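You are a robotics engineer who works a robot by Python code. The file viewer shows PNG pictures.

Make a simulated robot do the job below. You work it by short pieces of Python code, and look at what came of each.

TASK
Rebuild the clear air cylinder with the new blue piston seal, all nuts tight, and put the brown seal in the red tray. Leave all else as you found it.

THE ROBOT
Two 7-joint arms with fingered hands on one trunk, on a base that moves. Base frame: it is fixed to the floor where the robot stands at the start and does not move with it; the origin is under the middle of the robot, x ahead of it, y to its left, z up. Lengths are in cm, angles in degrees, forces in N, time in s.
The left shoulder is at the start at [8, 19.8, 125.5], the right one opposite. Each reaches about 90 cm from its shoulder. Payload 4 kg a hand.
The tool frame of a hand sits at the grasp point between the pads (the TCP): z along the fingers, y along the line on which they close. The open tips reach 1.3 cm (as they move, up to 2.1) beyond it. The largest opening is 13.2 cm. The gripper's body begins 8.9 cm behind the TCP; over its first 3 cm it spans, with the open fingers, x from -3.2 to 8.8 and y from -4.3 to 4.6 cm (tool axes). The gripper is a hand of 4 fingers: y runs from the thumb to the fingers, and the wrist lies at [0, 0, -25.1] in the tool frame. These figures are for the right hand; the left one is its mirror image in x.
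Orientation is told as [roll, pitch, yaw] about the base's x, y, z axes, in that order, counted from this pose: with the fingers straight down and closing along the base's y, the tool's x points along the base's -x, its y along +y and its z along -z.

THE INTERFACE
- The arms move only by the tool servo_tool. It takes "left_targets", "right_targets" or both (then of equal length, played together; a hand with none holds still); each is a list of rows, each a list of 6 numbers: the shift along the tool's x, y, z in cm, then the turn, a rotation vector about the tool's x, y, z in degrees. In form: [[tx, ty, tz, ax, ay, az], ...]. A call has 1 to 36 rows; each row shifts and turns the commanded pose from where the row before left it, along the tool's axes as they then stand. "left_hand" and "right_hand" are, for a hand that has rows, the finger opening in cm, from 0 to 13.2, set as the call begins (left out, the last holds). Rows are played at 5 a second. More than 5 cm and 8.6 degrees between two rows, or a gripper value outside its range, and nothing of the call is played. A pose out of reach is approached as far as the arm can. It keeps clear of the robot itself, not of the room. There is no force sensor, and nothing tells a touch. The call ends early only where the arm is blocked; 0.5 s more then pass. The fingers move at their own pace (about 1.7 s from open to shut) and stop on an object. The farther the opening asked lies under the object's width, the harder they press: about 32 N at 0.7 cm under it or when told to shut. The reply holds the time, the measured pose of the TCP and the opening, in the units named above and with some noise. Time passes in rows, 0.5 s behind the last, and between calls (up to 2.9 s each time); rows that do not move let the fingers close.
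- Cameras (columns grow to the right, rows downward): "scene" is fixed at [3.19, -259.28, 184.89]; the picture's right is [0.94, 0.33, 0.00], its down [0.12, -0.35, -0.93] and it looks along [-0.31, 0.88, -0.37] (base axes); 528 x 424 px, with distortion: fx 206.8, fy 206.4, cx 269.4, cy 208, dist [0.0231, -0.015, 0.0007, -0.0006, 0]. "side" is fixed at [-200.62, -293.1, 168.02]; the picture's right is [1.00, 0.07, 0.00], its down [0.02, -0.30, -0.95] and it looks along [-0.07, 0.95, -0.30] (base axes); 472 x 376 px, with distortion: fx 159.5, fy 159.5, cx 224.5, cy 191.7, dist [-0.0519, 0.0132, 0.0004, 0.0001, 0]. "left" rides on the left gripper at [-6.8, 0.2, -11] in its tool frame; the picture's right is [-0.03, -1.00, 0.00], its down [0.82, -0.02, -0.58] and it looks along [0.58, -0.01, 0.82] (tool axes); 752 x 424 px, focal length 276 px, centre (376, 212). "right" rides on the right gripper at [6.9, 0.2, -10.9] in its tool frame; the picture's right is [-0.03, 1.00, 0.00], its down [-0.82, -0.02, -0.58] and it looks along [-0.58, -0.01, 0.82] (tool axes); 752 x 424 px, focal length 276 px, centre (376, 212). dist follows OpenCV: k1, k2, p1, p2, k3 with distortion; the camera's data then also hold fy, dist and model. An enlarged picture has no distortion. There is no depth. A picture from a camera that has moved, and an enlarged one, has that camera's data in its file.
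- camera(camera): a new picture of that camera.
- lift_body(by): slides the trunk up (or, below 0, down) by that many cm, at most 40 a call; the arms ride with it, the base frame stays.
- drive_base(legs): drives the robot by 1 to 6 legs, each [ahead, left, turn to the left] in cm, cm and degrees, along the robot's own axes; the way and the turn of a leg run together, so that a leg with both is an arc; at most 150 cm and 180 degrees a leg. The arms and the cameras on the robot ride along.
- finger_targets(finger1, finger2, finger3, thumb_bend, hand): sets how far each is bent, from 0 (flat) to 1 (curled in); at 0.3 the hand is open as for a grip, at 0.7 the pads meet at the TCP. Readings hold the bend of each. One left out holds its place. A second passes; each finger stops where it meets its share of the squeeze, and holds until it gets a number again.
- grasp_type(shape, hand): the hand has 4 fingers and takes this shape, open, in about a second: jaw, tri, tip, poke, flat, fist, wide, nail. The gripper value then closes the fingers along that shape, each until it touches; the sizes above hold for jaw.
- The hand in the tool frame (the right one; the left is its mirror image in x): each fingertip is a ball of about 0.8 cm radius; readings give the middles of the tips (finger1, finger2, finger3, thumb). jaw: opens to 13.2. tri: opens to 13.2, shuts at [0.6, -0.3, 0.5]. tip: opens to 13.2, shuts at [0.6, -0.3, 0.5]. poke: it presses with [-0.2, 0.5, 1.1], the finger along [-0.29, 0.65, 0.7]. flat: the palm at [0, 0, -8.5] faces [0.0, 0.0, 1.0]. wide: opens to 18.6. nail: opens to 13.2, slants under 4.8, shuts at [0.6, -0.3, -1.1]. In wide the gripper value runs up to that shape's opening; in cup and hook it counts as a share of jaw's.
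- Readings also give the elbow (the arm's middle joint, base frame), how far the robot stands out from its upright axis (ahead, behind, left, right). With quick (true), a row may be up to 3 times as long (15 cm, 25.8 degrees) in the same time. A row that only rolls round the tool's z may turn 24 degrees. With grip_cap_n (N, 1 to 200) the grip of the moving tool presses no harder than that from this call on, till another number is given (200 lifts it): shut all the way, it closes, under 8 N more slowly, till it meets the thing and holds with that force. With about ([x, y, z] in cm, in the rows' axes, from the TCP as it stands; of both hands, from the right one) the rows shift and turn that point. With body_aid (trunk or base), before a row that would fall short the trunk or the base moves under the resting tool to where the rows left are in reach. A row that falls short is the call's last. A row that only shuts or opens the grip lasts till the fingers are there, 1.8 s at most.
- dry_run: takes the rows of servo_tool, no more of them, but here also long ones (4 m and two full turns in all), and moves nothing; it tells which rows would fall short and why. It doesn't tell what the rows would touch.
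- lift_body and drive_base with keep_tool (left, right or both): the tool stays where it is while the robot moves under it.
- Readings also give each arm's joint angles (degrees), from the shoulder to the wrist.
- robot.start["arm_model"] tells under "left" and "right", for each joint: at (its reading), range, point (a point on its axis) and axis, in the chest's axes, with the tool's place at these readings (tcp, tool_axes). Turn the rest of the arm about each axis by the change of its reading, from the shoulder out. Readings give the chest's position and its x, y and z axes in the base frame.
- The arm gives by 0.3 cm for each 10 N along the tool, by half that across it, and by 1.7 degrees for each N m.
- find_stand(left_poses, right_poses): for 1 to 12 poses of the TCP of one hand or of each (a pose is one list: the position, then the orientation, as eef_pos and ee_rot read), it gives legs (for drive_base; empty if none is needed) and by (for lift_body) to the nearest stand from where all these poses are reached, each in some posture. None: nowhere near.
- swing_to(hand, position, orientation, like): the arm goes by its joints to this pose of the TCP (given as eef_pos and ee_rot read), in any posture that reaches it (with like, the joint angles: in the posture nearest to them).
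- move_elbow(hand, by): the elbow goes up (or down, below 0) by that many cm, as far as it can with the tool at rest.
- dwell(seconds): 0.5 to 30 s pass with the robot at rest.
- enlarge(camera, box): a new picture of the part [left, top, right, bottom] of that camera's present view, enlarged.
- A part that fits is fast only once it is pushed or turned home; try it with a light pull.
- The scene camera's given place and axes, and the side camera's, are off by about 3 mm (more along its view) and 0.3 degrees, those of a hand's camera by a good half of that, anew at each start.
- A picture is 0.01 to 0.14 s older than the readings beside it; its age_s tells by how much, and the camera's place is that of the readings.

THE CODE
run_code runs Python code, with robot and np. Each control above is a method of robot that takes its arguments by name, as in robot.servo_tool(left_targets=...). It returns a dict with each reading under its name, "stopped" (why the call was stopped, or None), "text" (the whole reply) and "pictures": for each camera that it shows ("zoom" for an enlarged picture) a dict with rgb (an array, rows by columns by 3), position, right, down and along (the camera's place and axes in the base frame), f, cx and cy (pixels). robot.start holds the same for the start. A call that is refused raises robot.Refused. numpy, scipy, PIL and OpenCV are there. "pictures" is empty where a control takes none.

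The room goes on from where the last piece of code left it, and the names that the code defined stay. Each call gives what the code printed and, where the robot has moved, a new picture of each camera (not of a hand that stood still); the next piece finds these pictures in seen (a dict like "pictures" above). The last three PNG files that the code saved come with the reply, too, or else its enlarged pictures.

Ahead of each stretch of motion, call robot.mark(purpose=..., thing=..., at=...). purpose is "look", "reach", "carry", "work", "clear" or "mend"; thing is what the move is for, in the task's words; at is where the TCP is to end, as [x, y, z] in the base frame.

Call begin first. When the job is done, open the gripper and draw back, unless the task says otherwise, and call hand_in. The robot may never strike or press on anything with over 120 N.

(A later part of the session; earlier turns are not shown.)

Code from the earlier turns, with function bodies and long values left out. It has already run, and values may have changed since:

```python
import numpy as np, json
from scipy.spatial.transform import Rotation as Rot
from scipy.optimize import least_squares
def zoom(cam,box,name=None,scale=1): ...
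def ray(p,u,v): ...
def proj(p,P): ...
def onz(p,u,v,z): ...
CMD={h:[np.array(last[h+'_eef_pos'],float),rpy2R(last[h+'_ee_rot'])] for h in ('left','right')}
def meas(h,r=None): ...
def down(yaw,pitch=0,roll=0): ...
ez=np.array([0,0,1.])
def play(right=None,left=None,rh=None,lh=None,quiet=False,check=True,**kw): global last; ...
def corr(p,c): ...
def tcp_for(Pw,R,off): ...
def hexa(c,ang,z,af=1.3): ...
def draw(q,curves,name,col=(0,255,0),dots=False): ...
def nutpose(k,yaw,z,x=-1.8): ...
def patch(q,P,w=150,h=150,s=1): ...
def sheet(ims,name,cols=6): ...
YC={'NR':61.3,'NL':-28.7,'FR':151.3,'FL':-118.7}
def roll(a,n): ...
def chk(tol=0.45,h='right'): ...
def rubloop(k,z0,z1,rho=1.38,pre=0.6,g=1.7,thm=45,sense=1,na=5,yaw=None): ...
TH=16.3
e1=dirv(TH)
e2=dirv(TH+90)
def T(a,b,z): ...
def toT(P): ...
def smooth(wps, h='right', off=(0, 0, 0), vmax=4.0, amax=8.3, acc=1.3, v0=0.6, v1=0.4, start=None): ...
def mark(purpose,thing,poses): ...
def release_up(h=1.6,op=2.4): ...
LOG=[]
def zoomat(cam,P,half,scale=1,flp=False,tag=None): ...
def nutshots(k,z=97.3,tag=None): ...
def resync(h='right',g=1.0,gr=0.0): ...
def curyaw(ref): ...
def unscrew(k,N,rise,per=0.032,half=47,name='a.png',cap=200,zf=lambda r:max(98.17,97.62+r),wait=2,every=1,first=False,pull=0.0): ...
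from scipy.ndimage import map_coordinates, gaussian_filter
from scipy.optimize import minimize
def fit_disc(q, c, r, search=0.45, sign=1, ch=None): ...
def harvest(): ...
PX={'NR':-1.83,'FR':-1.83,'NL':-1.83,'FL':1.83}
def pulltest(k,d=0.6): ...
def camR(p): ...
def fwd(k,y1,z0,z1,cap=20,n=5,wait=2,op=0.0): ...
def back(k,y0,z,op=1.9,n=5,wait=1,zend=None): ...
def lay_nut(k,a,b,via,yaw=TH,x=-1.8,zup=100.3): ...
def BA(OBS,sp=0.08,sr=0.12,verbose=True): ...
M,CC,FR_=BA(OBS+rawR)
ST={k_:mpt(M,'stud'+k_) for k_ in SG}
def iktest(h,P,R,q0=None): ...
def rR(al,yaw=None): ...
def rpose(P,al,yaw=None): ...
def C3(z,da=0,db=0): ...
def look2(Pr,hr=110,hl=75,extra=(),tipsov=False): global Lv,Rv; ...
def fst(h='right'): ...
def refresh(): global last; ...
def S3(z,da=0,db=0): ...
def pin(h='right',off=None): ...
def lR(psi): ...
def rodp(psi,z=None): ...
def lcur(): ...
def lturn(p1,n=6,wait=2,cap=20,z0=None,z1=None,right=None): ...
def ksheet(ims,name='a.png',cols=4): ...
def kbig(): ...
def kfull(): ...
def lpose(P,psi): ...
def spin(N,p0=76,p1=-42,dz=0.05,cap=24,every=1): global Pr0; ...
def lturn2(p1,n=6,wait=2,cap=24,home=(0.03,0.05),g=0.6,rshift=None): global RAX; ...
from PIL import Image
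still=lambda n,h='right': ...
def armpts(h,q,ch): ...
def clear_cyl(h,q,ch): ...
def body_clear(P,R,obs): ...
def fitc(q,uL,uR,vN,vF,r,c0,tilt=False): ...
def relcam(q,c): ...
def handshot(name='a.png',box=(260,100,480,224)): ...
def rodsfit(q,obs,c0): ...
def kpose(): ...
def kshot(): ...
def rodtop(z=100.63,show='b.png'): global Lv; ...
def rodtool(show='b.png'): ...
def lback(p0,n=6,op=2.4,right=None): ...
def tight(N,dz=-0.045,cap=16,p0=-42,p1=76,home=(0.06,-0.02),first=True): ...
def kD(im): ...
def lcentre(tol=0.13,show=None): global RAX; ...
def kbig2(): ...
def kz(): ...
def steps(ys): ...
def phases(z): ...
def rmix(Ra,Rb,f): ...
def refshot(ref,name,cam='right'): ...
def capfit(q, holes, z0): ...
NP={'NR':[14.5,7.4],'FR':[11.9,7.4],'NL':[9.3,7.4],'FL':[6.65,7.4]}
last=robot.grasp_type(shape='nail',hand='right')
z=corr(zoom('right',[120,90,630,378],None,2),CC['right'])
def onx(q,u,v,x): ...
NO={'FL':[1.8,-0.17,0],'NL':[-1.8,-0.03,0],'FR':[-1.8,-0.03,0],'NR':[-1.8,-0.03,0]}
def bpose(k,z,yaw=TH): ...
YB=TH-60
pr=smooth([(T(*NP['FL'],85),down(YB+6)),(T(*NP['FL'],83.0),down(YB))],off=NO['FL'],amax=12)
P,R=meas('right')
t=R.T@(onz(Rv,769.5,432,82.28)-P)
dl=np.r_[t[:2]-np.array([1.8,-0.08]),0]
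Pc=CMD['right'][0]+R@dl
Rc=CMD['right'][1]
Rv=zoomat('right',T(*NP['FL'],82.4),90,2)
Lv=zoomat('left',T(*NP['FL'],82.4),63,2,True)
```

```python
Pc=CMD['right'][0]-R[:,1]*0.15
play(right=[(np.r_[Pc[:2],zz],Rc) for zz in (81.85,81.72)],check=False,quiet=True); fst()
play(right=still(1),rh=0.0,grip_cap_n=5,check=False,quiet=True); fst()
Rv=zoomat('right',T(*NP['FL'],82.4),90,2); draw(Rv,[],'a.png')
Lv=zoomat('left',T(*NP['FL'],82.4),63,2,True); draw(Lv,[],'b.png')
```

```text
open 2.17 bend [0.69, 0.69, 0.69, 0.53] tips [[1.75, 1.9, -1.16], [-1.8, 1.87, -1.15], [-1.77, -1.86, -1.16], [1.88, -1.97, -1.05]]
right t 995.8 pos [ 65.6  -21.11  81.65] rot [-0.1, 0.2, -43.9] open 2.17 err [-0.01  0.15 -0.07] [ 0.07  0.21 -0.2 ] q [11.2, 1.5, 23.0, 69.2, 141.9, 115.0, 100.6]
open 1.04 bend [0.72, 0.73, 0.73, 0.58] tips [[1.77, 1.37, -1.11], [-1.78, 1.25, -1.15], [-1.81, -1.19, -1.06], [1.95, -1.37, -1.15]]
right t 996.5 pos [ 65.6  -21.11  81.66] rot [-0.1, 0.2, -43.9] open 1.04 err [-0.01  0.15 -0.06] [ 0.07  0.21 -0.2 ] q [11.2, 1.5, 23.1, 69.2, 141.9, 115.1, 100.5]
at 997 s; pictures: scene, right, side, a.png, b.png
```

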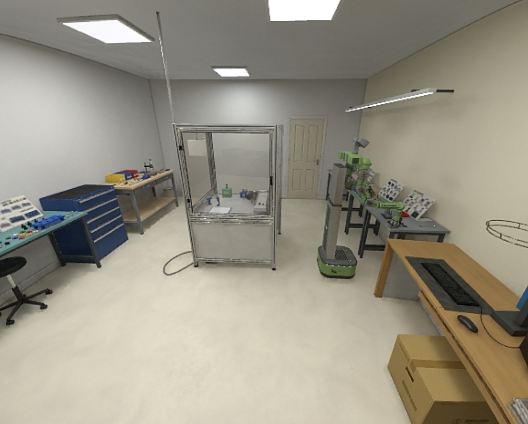

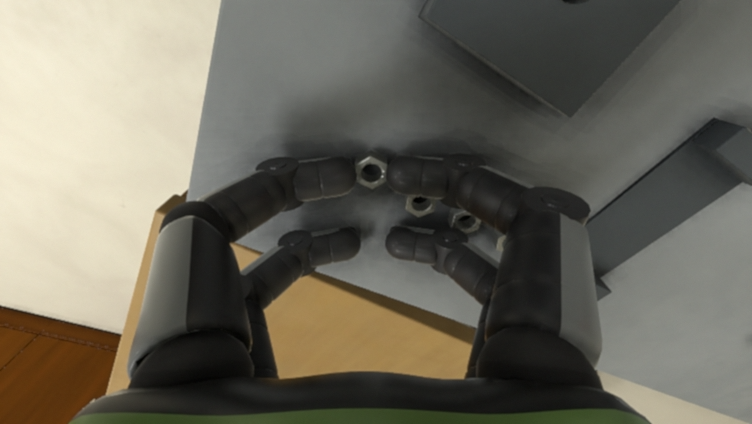

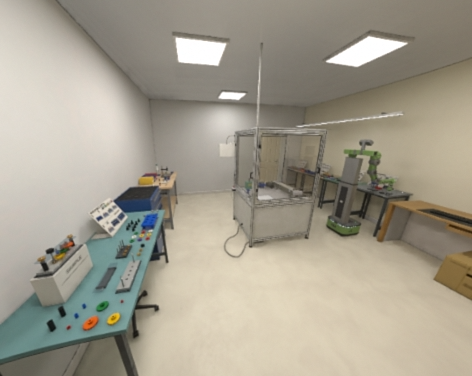

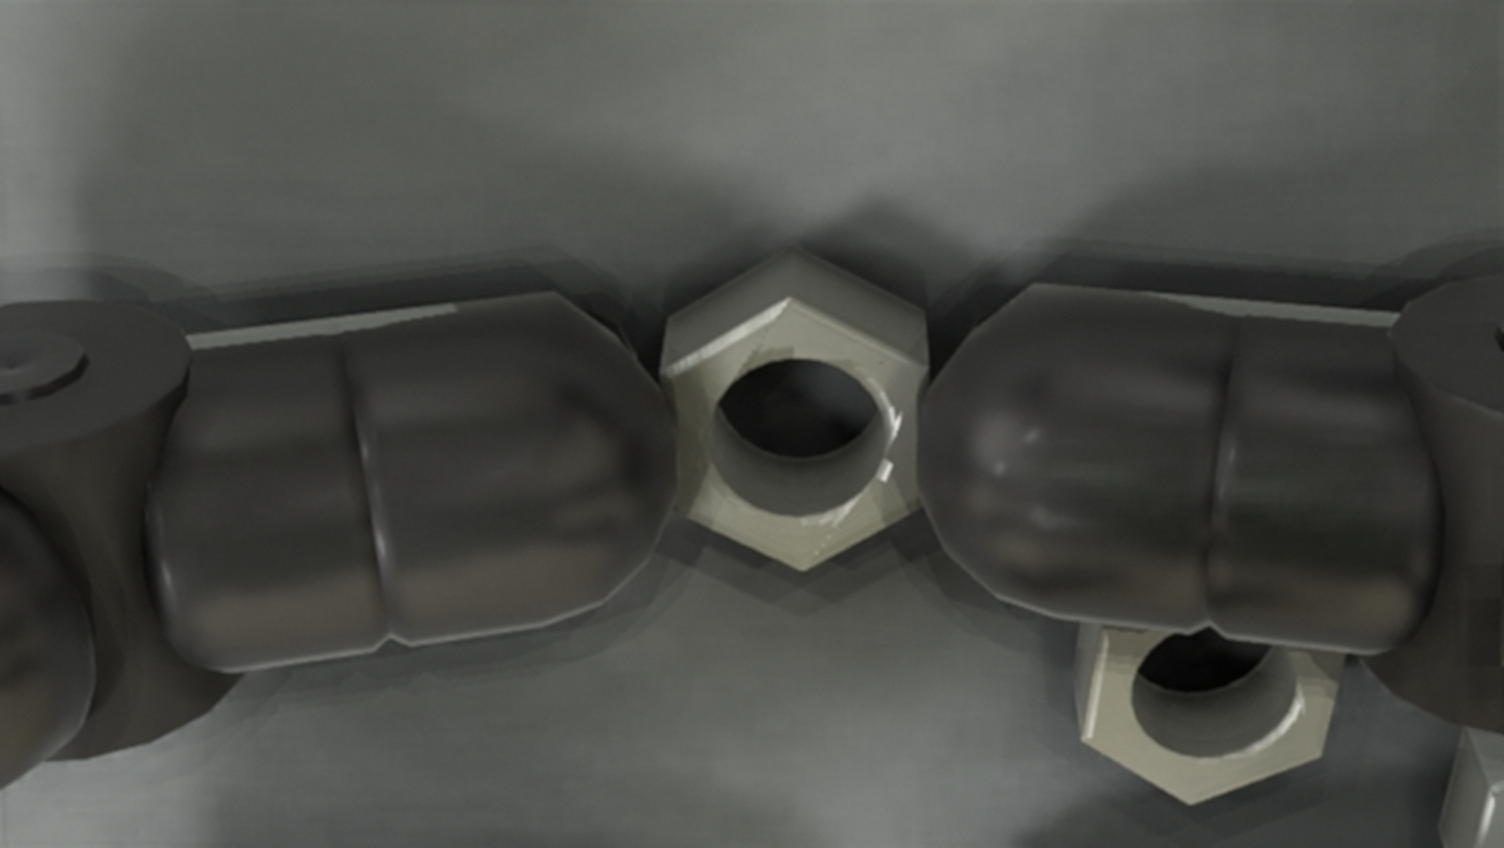

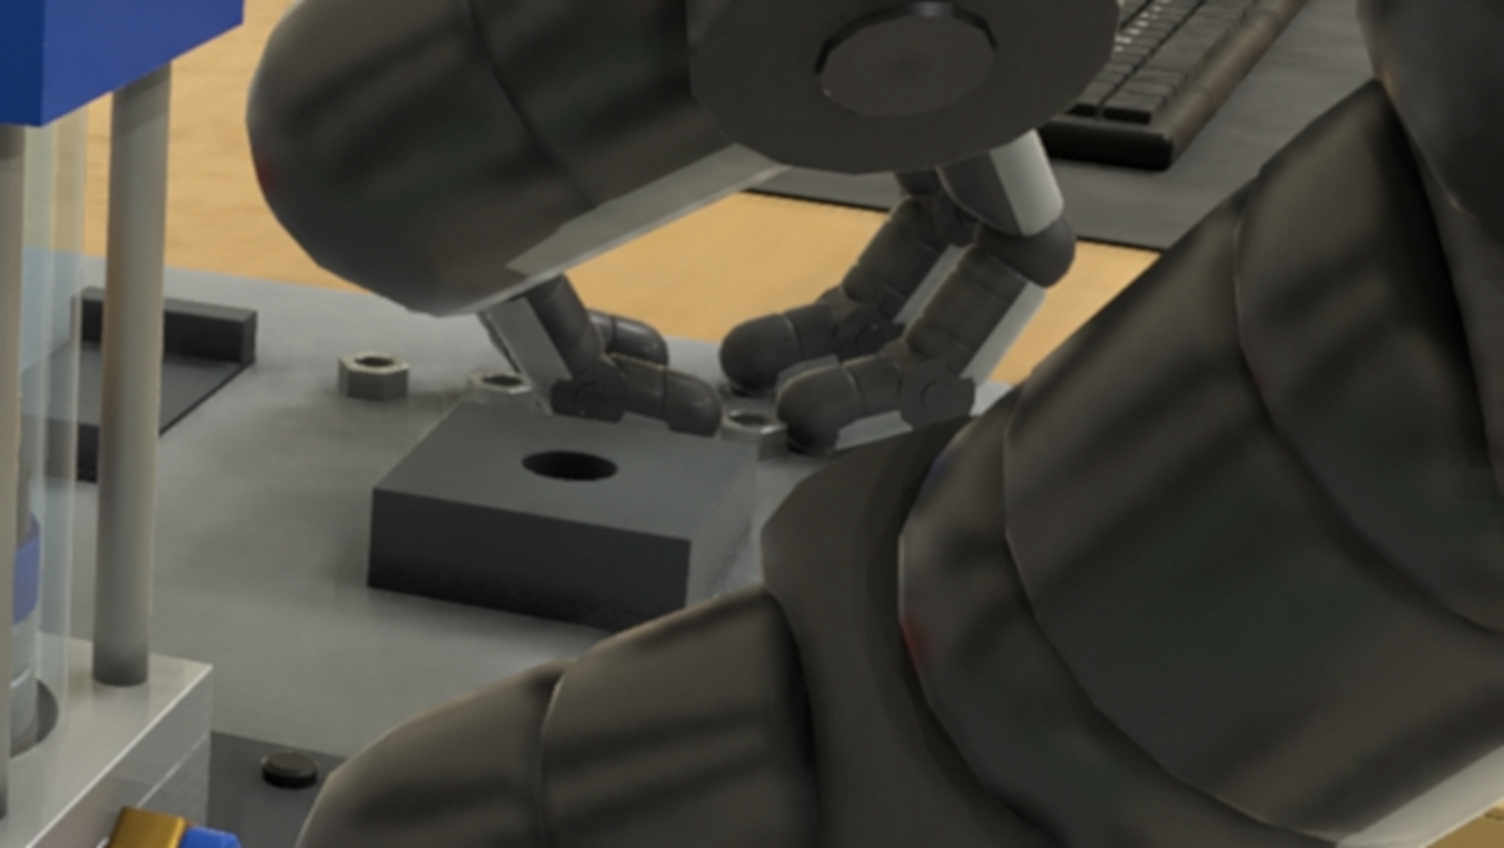

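```python
P,R=CMD['right']
robot.mark(purpose='carry',thing='nut',at=[round(float(v),2) for v in nutpose('FL',YC['FL'],97.0,1.83)[0]])
play(right=[(P,R),(P+ez*0.8,R),(P+ez*1.6,R),(P+ez*2.4,R)],check=False,quiet=True); fst()
def nbox(k,name='a.png'):
    b=[307,135,433,206] if PX[k]>0 else [309,205,435,276]
    z=corr(zoom('right',b,None,2),CC['right']); draw(z,[],name); return z
z=nbox('FL')
```

```text
open 0.35 bend [0.73, 0.76, 0.76, 0.58] tips [[1.77, 1.05, -1.08], [-1.88, 0.55, -1.2], [-1.81, -0.6, -1.21], [1.82, -1.16, -1.08]]
right t 997.7 pos [ 65.6  -21.14  84.02] rot [-0.1, 0.1, -43.9] open 0.35 err [-0.01  0.12 -0.1 ] [-0.    0.14 -0.2 ] q [11.2, -0.1, 26.4, 71.3, 138.8, 120.7, 97.5]
at 998 s; pictures: scene, right, side, a.png
```

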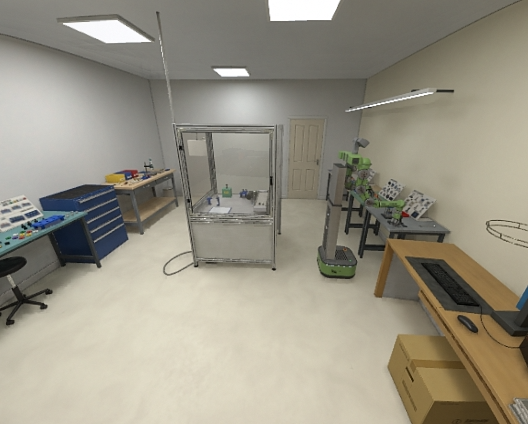

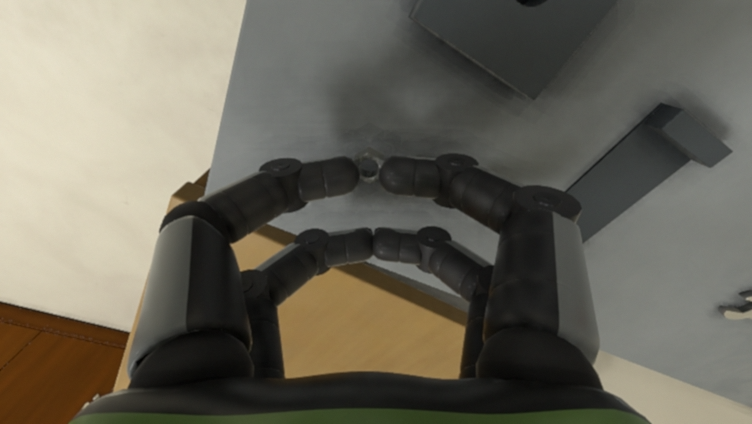

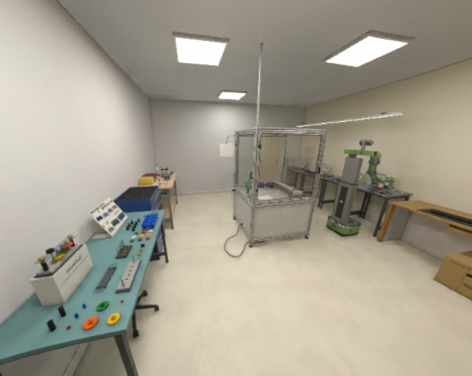

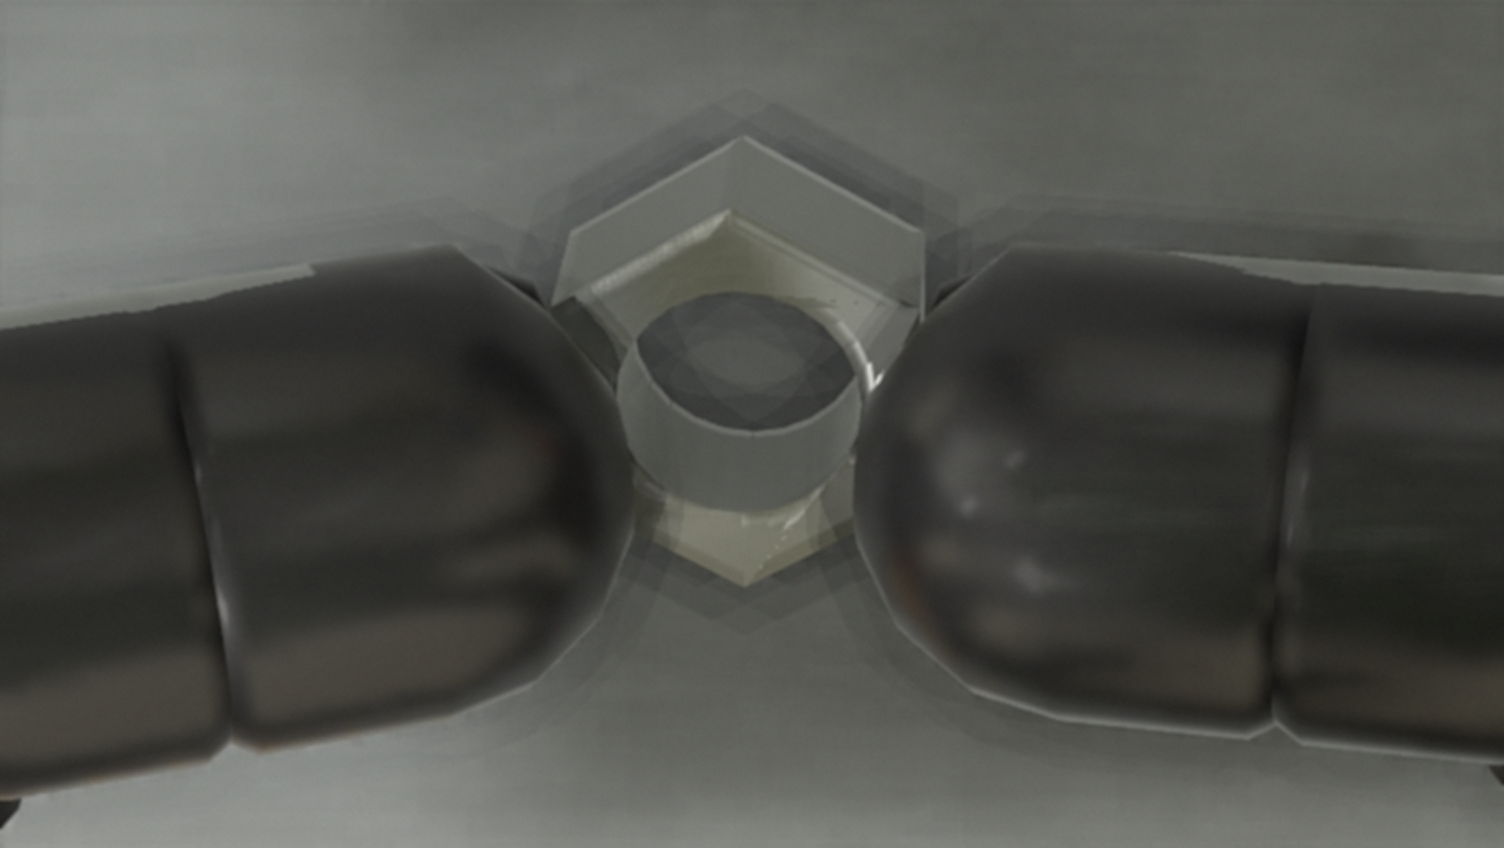

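```python
def nutfit(q,obs,x0):
    # obs: list of (vertex index 0..5 counted from tool +x toward +y, 'top'/'bot', u, v); result in the tool frame
    P,R=meas('right')
    def pts(x):
        Rn=Rot.from_rotvec(np.radians(x[3:6])).as_matrix(); o=[]
        for i,s,u,v in obs:
            a=np.radians(60*i); o.append(x[:3]+Rn@np.array([0.7506*np.cos(a),0.7506*np.sin(a),-0.62 if s=='top' else 0]))
        return P+np.array(o)@R.T
    s=least_squares(lambda x:(proj(q,pts(x))-np.array([o[2:] for o in obs])).ravel(),np.r_[x0,0,0,0])
    print('bottom centre',s.x[:3].round(2),'tilt',s.x[3:].round(1),'rms',np.sqrt(np.mean(s.fun**2)).round(1)); return s.x
NF=nutfit(z,[(0,'top',729,211),(3,'top',745,585),(5,'top',552,307),(1,'top',922,307),(0,'bot',743,136),(5,'bot',570,234),(1,'bot',923,233)],[1.8,0,0.2])
print(CC['right'])
```

```text
bottom centre [ 1.82 -0.14  0.42] tilt [-2.7  1.2  0.2] rms 1.2
[ 0.18 -0.27 -0.14 -0.02  0.1   0.08]
at 998 s; pictures: none, as the robot has not moved
```

```python
def nutR(k,NF,g=0.8): return down(YC[k])@Rot.from_rotvec(-g*np.radians([NF[3],NF[4],0])).as_matrix()
def SP(k,z,d=(0,0)): return np.r_[ST[k][:2],z]+d[0]*e1+d[1]*e2
k='FL'; RN=nutR(k,NF); R0=CMD['right'][1]
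pr=smooth([(T(7.3,9,91),rmix(R0,RN,.12)),(T(12,22,102.3),rmix(R0,RN,.62)),(T(15.3,32.5,103.3),rmix(R0,RN,.95)),(SP(k,101.8,(0.15,-0.1)),RN),(SP(k,98.35),RN)],off=NF[:3],amax=10)
print([tuple(toT(P).round(1).tolist()) for P,R in pr])
play(right=pr,quick=True,quiet=True); fst()
z=nbox(k)
Lv=zoomat('left',SP(k,98),63,2,True); draw(Lv,[np.array([SP(k,96.4),SP(k,100)])],'b.png')
```

```text
[(7.7, 6.0, 85.3), (8.0, 6.5, 87.8), (8.6, 7.7, 91.3), (9.4, 9.5, 94.2), (10.4, 12.0, 97.0), (11.5, 15.0, 99.4), (12.6, 18.1, 101.4), (13.5, 21.3, 102.6), (14.4, 24.4, 103.1), (15.2, 27.7, 103.4), (16.0, 31.0, 103.7), (16.7, 34.4, 103.7), (16.6, 37.4, 103.0), (16.4, 38.4, 101.2), (16.3, 38.5, 99.6), (16.3, 38.5, 98.8)]
open 0.34 bend [0.73, 0.76, 0.76, 0.58] tips [[1.75, 1.02, -0.97], [-1.88, 0.55, -1.2], [-1.81, -0.6, -1.21], [1.89, -1.13, -1.03]]
right t 1002.1 pos [64.74 12.53 98.87] rot [-2.3, -1.2, 61.0] open 0.34 err [-0.11  0.02  0.07] [ 0.12 -0.24 -0.32] q [-27.4, 25.1, 37.1, 43.6, 130.6, 130.9, 24.4]
at 1002 s; pictures: scene, right, side, a.png, b.png
```

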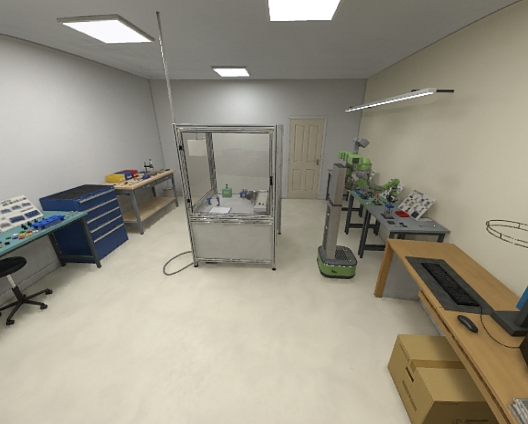

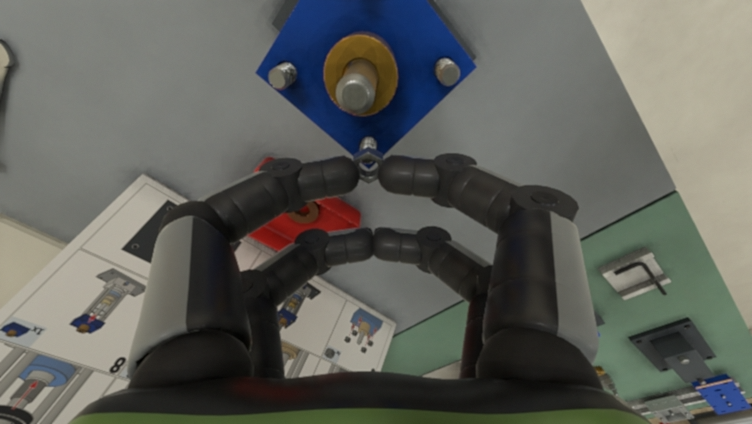

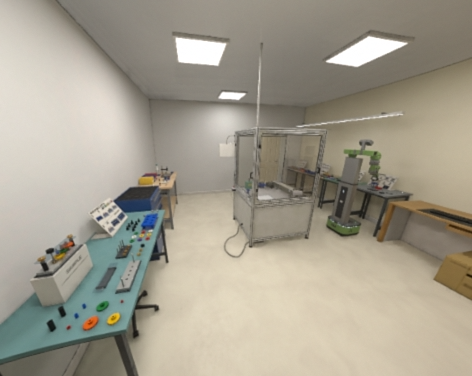

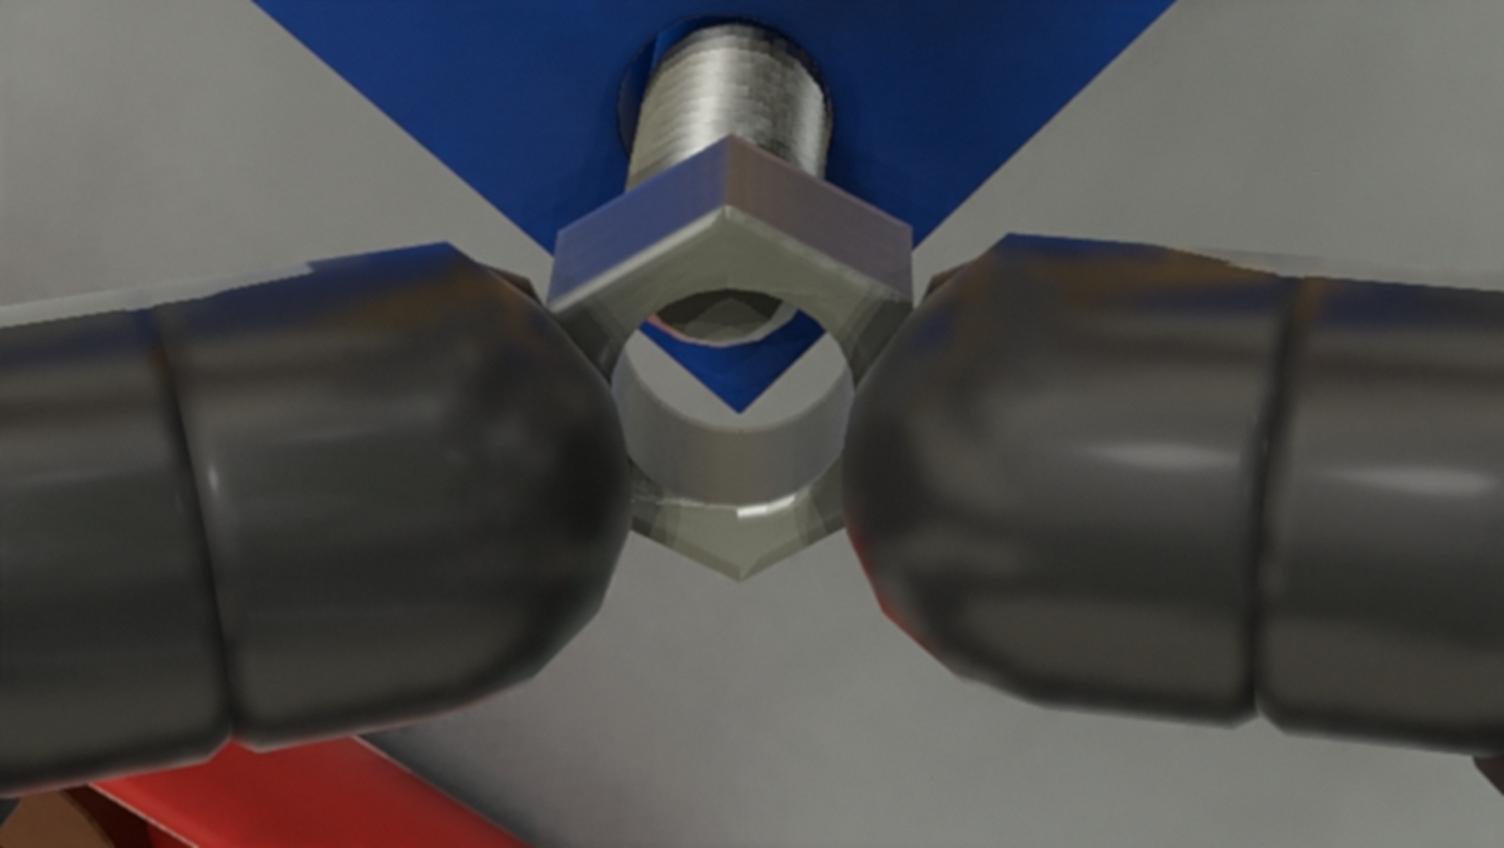

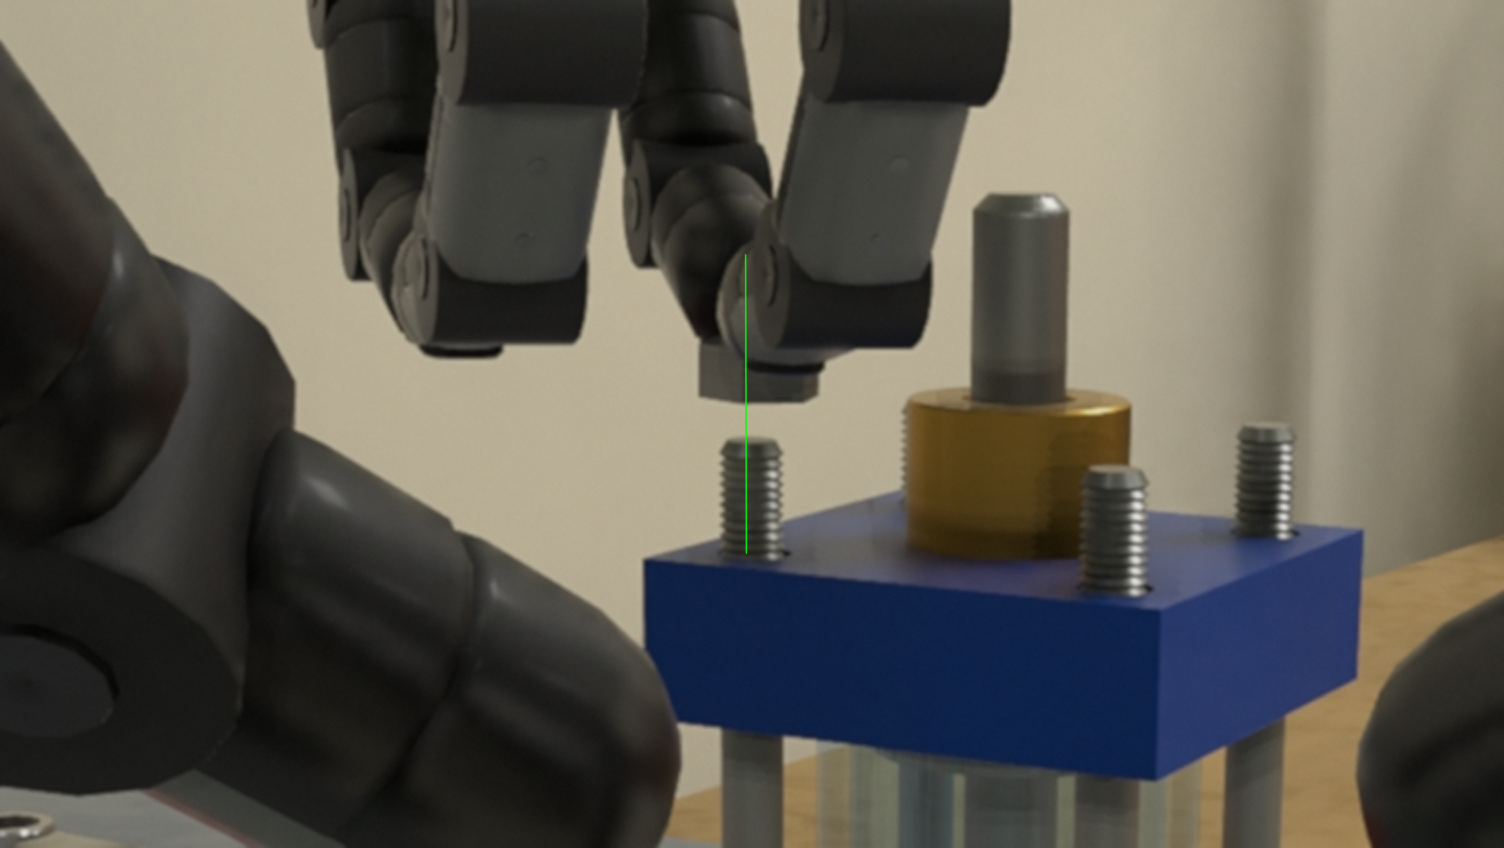

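```python
P,R=CMD['right']; P=P-R[:,0]*0.05-R[:,1]*0.045
play(right=[(P-ez*d,R) for d in (0.15,0.4,0.65,0.9,1.1,1.25)],quiet=True,check=False); fst()
z=nbox(k)
Lv=zoomat('left',SP(k,98),63,2,True); draw(Lv,[],'b.png')
```

```text
open 0.31 bend [0.73, 0.76, 0.76, 0.58] tips [[1.75, 1.02, -0.97], [-1.88, 0.55, -1.2], [-1.81, -0.6, -1.21], [1.89, -1.13, -1.03]]
right t 1003.6 pos [64.97 12.59 97.46] rot [-2.2, -1.0, 61.0] open 0.31 err [ 0.06  0.06 -0.09] [-0.   -0.05 -0.32] q [-27.3, 25.8, 34.6, 43.7, 132.4, 128.1, 26.1]
at 1004 s; pictures: scene, right, side, a.png, b.png
```

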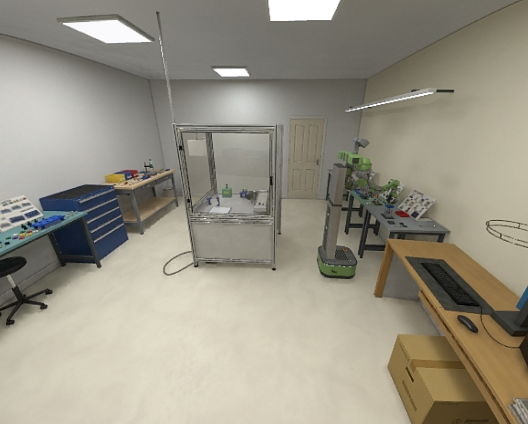

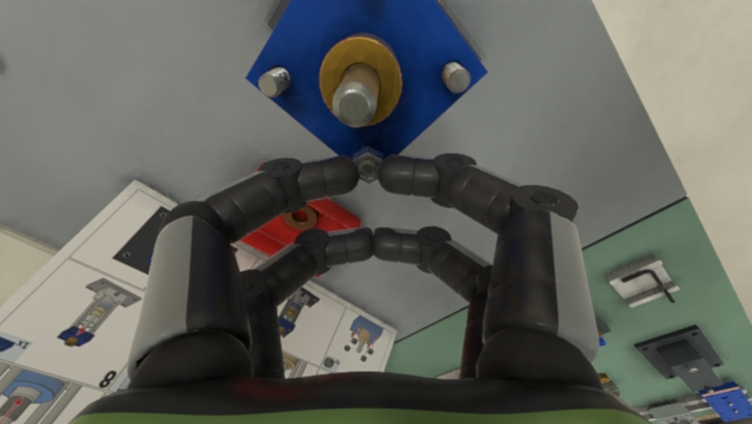

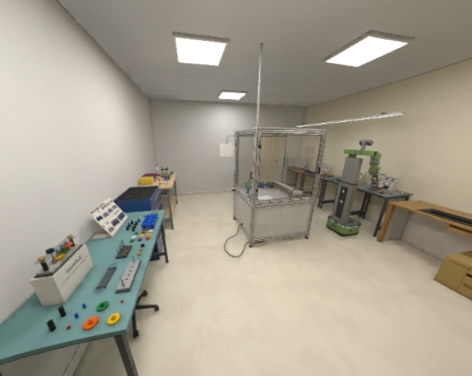

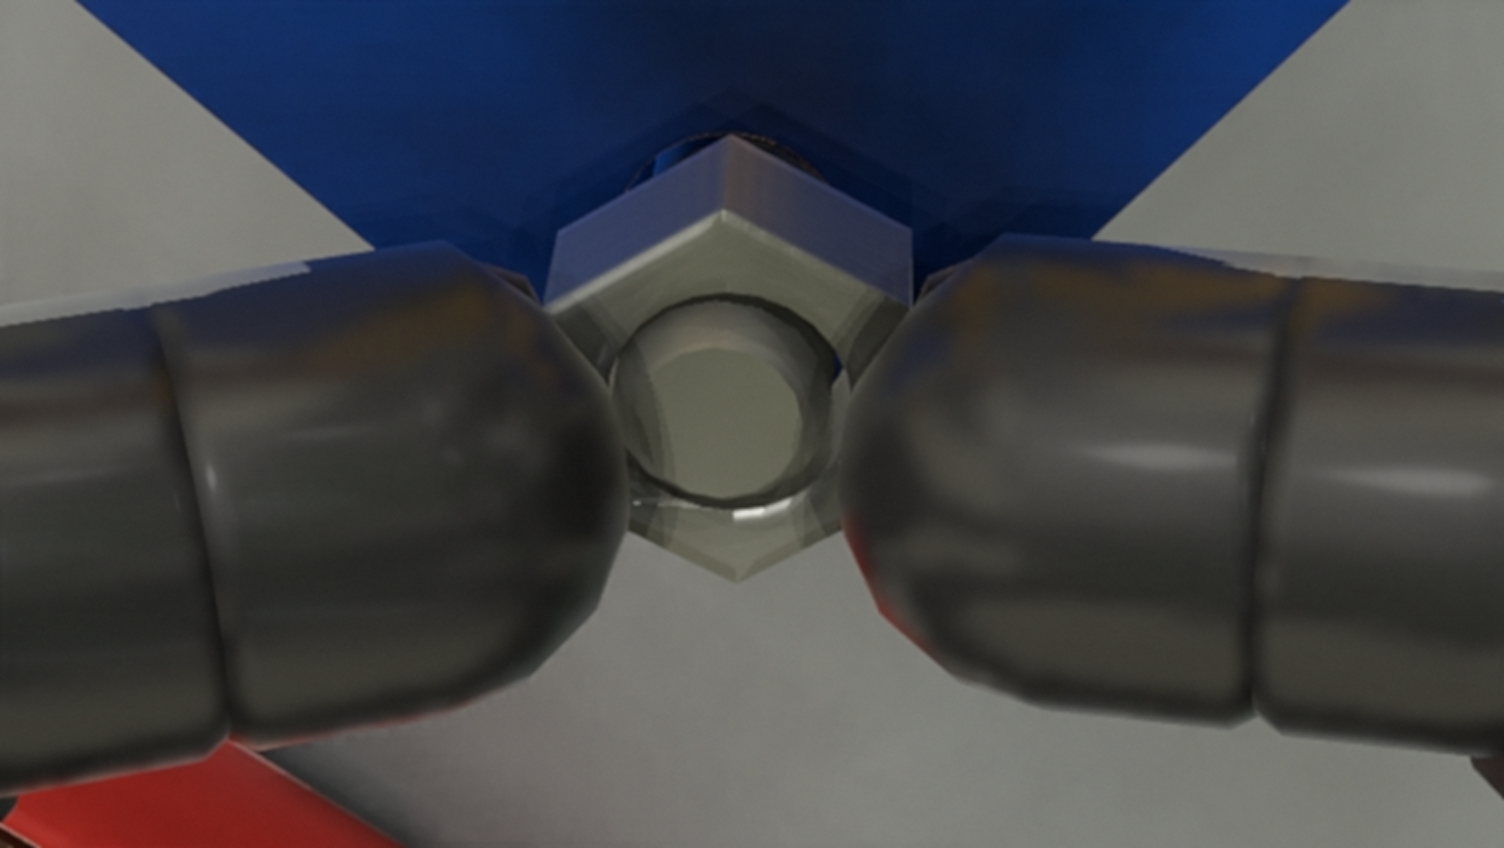

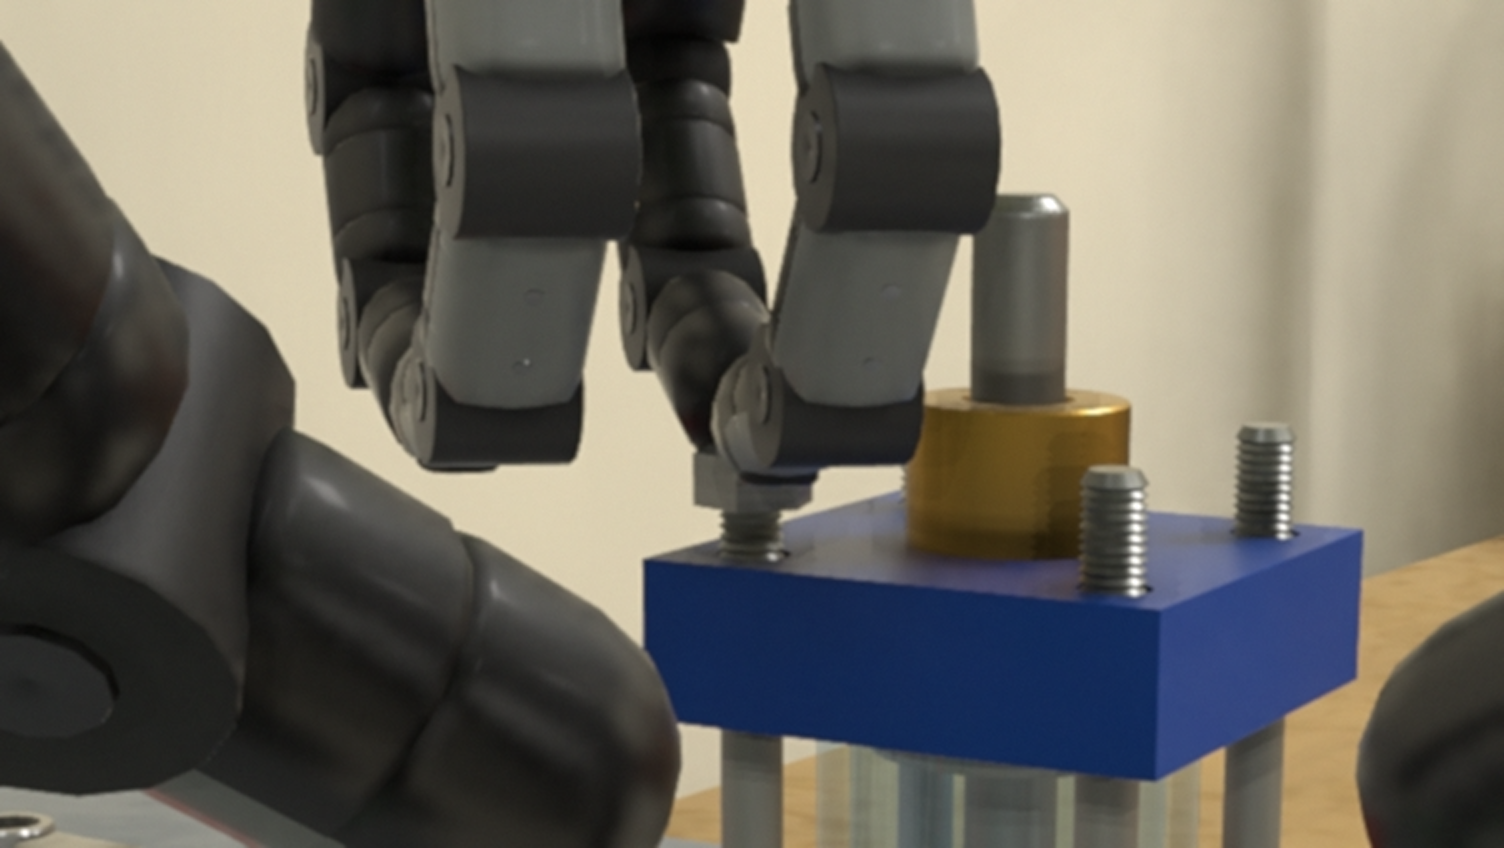

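```python
def tojaw(k):
    P,R=CMD['right']; Pn,Rn=nutpose(k,YC[k],98.7,PX[k])
    robot.mark(purpose='work',thing='nut',at=[round(float(v),2) for v in Pn])
    play(right=[(P,R),(P+ez*0.2,R),((P+Pn)/2+ez*0.1,rmix(R,Rn,.5)),(Pn,Rn)],rh=2.3,check=False,quiet=True)
    global last
    last=robot.grasp_type(shape='jaw',hand='right')
    play(right=still(1),rh=1.9,check=False,quiet=True)
tojaw(k); fst()
sheet(list(nutshots(k)),'a.png')
```

```text
open 1.78 bend [0.65, 0.65, 0.65, 0.65] tips [[1.8, 1.57, 0.47], [-1.75, 1.71, 0.53], [-1.83, -1.7, 0.46], [1.98, -1.68, 0.51]]
right t 1010.1 pos [65.18 12.56 98.66] rot [0.1, 0.0, 61.3] open 1.78 err [ 0.19  0.11 -0.04] [0.05 0.09 0.  ] q [-26.4, 27.5, 37.3, 38.7, 133.0, 130.1, 24.1]
at 1010 s; pictures: scene, right, side, a.png
```

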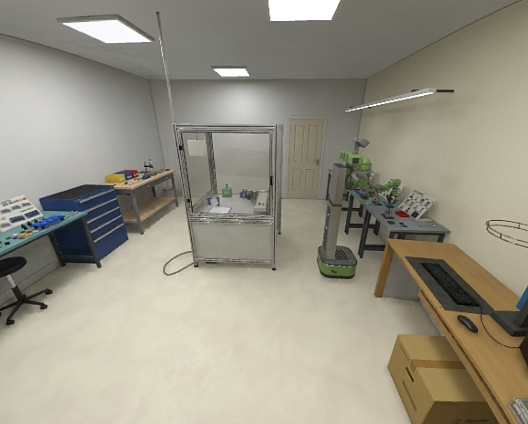

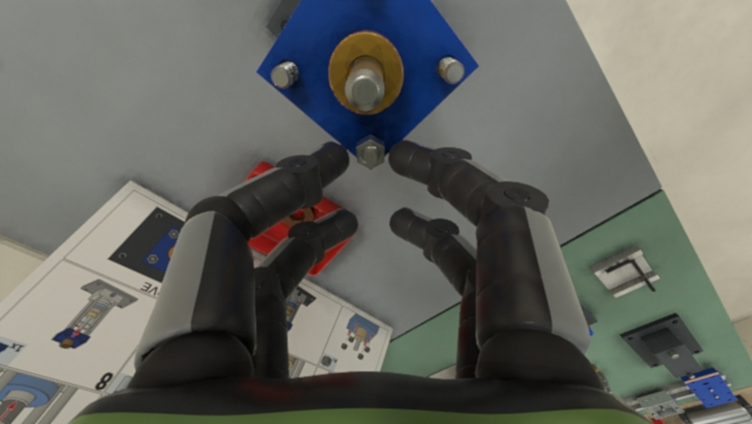

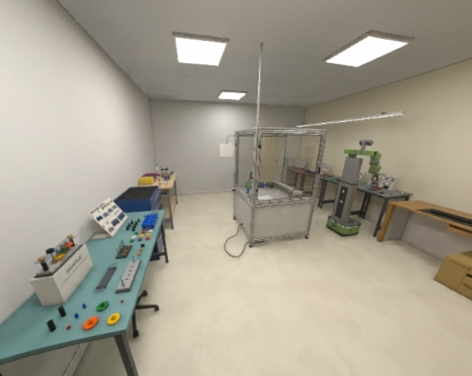

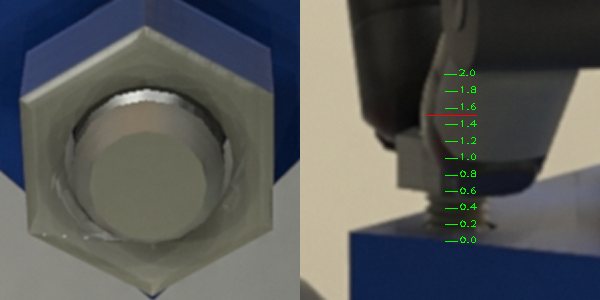

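```python
def nshot(k,tag=None):
    P=np.r_[ST[k][:2],97.1]
    a=patch(zoomat('right',P,63,tag=tag),P,220,220,1.2)
    b=patch(zoomat('left',P,63,flp=True),P,106,106,2.5)
    return a,b
def screw(k,N,half=46,cap=200,z0=98.17,dz=-0.05,name='a.png',wait=2,n=5,skip=False,zb=98.38):
    sb=[];sl=[];sf=[]; i_,j_=(1,2) if PX[k]<0 else (0,3)
    robot.mark(purpose='work',thing='nut',at=[round(float(v),2) for v in nutpose(k,YC[k]-half,z0,PX[k])[0]])
    try:
        for i in range(N):
            t0=last['t']; eb=None
            if not(skip and i==0):
                nb=max(2,int(round(n*abs(YC[k]+half-curyaw(YC[k]))/(2*half))))
                eb=back(k,YC[k]+half,zb,n=nb,zend=z0+0.08)
            t1=last['t']; a,b=nshot(k,tag=k); sb.append(a); sl.append(b)
            e=fwd(k,YC[k]-half,z0,z0+dz,cap=cap,n=n,wait=wait)
            sf.append(nshot(k)[0])
            f=np.array(last['right_fingertips'])
            print(i,'dt %.1f %.1f'%(t1-t0,last['t']-t1),'back',None if eb is None else eb.round(2),'err',e.round(2),'z',meas('right')[0][2],'yaw',last['right_ee_rot'][2],'tips',f[i_,1],f[j_,1])
    finally:
        while len(sf)<len(sb): sf.append(sb[-1])
        sheet(sb+sf+sl,name,cols=len(sb))
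LOG0=list(LOG); LOG.clear()
screw('FL',3,cap=20)
```

```text
0 dt 1.5 2.2 back [ 0.08  0.04 -0.18] err [ 0.04  0.07 -0.02] z 98.1 yaw 15.0 tips 1.16 -1.2
1 dt 1.7 2.0 back [-0.01  0.    0.09] err [ 0.05  0.09 -0.12] z 98.0 yaw 15.2 tips 1.13 -1.18
2 dt 1.6 2.1 back [-0.1   0.06 -0.05] err [0.1  0.17 0.48] z 98.6 yaw 15.0 tips 0.82 -0.55
at 1021 s; pictures: scene, right, side, a.png
```

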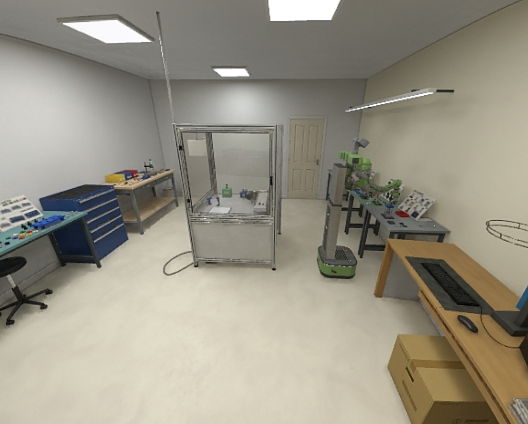

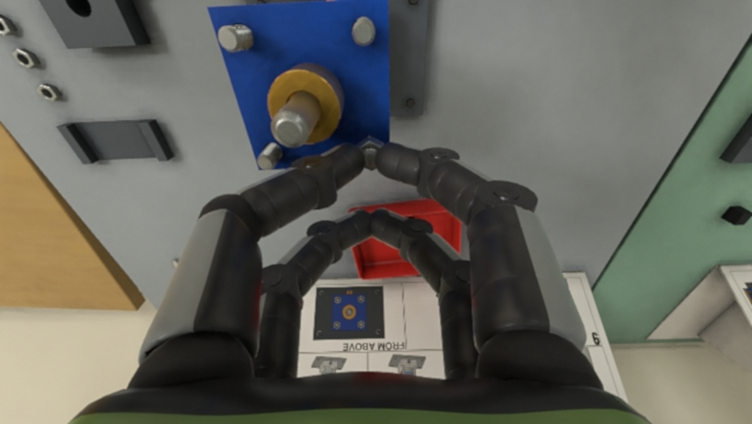

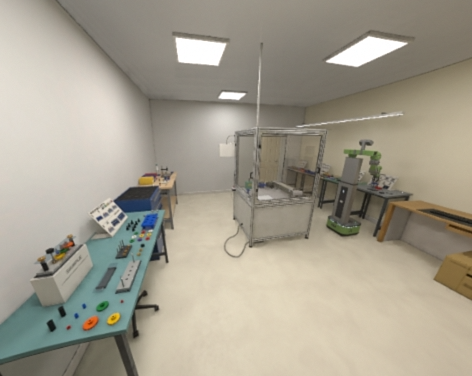

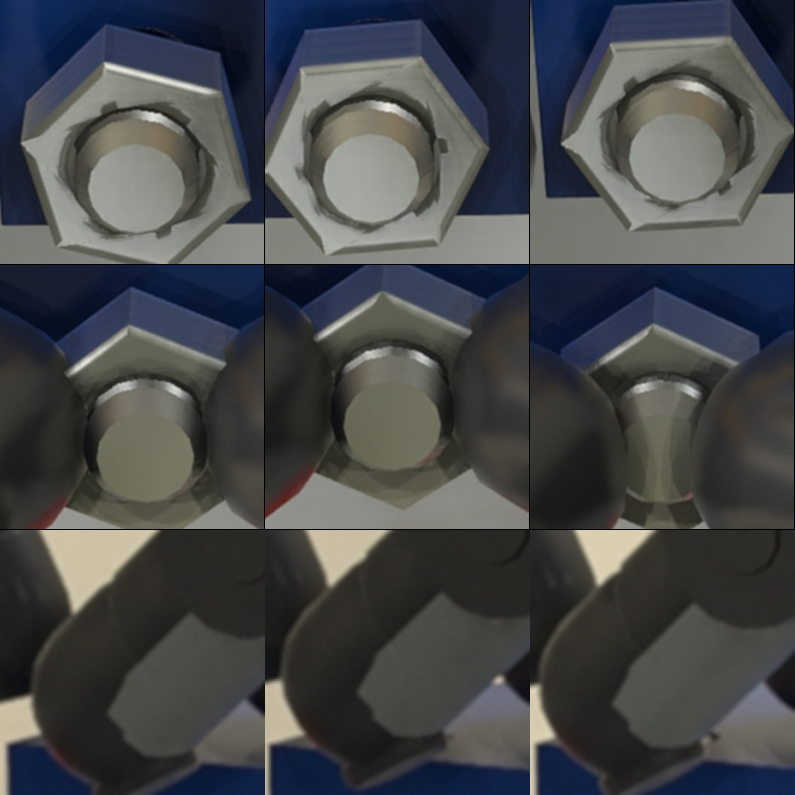

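```python
def nutgauge(q,k,ret=False,z0=None):
    q=dict(q); g=gaussian_filter(q['rgb'].astype(float).mean(2),1.0); gy,gx=np.gradient(g)
    def esc(c,sat=2.5):
        uv=proj(q,c); tg=np.gradient(uv,axis=0); n=np.c_[tg[:,1],-tg[:,0]]; n/=np.linalg.norm(n,axis=1)[:,None]
        v=map_coordinates(gx,uv[:,::-1].T,order=1,mode='nearest')*n[:,0]+map_coordinates(gy,uv[:,::-1].T,order=1,mode='nearest')*n[:,1]
        return np.tanh(np.abs(v)/sat)
    S0=np.r_[ST[k][:2],97.75]
    cam=np.array(q['position']); v=np.r_[(cam-S0)[:2],0]; v/=np.linalg.norm(v); s=np.cross(ez,v)
    tt=np.linspace(0,2*np.pi,37); unit=np.outer(np.cos(tt),v)+np.outer(np.sin(tt),s)
    t2=np.linspace(-1.9,1.9,25); half=np.outer(np.cos(t2),v)+np.outer(np.sin(t2),s)
    def stud(d): c=S0+d[0]*v+d[1]*s; return [c+0.277*unit,c-0.125*ez+0.39*half]
    f=lambda d:sum(esc(c).mean()*w for c,w in zip(stud(d),(1,0.6)))
    gr=np.arange(-0.4,0.41,0.02); b=max((f((i,j)),i,j) for i in gr for j in gr)
    d=minimize(lambda d:-f(d),b[1:],method='Nelder-Mead',options=dict(xatol=.002,initial_simplex=np.array(b[1:])+np.array([[0,0],[.01,0],[0,.01]]))).x
    c=S0+d[0]*v+d[1]*s; L=np.linspace(0.12,0.88,7)[:,None]
    def nut(x):
        H=hexa(c,x[1],96.97+x[0]); Hb=hexa(c,x[1],96.35+x[0]); o=[H[i]+(H[i+1]-H[i])*L for i in range(6)]
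        for i in range(6):
            m=(Hb[i]+Hb[i+1])/2-c; m[2]=0
            if m@v/np.linalg.norm(m)>0.45: o.append(Hb[i]+(Hb[i+1]-Hb[i])*L)
        return o
    def f2(x): o=nut(x); return np.mean([esc(e).mean() for e in o[:6]])+0.25*np.mean([esc(e).mean() for e in o[6:]])
    b2=max((f2((h,a)),h,a) for h in np.arange(-0.12,0.8,0.03) for a in np.arange(0,60,2.5))
    o=minimize(lambda x:-f2(x),b2[1:],method='Nelder-Mead',options=dict(xatol=.002,initial_simplex=np.array(b2[1:])+np.array([[0,0],[.015,0],[0,1.2]])))
    r=(round(o.x[0],3),round((o.x[1]-TH)%60,1),round(-o.fun,2),round(b[0],2))
    if ret:
        draw(q,stud(d)+nut(o.x),'tmp.png'); q['rgb']=np.array(Image.open('tmp.png')); return r,patch(q,c-0.5*ez,240,240,1.1)
    return r
import time; t0=time.time(); ims=[]
for l in LOG0[:18:2]+LOG:
    r,im=nutgauge(corr(l[2],CC['right']),'FL',True); print(r); ims.append(im)
print(time.time()-t0); sheet(ims,'a.png',6)
```

```text
(np.float64(0.789), np.float64(59.7), np.float64(0.82), np.float64(1.03))
(np.float64(0.756), np.float64(27.0), np.float64(0.77), np.float64(1.01))
(np.float64(0.74), np.float64(31.9), np.float64(0.77), np.float64(0.99))
(np.float64(0.723), np.float64(31.8), np.float64(0.85), np.float64(0.99))
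(np.float64(0.798), np.float64(8.8), np.float64(0.59), np.float64(1.07))
(np.float64(0.779), np.float64(31.1), np.float64(0.62), np.float64(1.02))
(np.float64(0.758), np.float64(22.8), np.float64(0.58), np.float64(1.0))
(np.float64(0.786), np.float64(21.4), np.float64(0.57), np.float64(0.97))
(np.float64(0.754), np.float64(22.8), np.float64(0.57), np.float64(0.95))
(np.float64(0.555), np.float64(47.1), np.float64(1.13), np.float64(1.08))
(np.float64(0.801), np.float64(1.3), np.float64(0.78), np.float64(1.1))
(np.float64(0.503), np.float64(2.1), np.float64(1.18), np.float64(1.05))
11.267940521240234
at 1021 s; pictures: tmp.png, a.png
```

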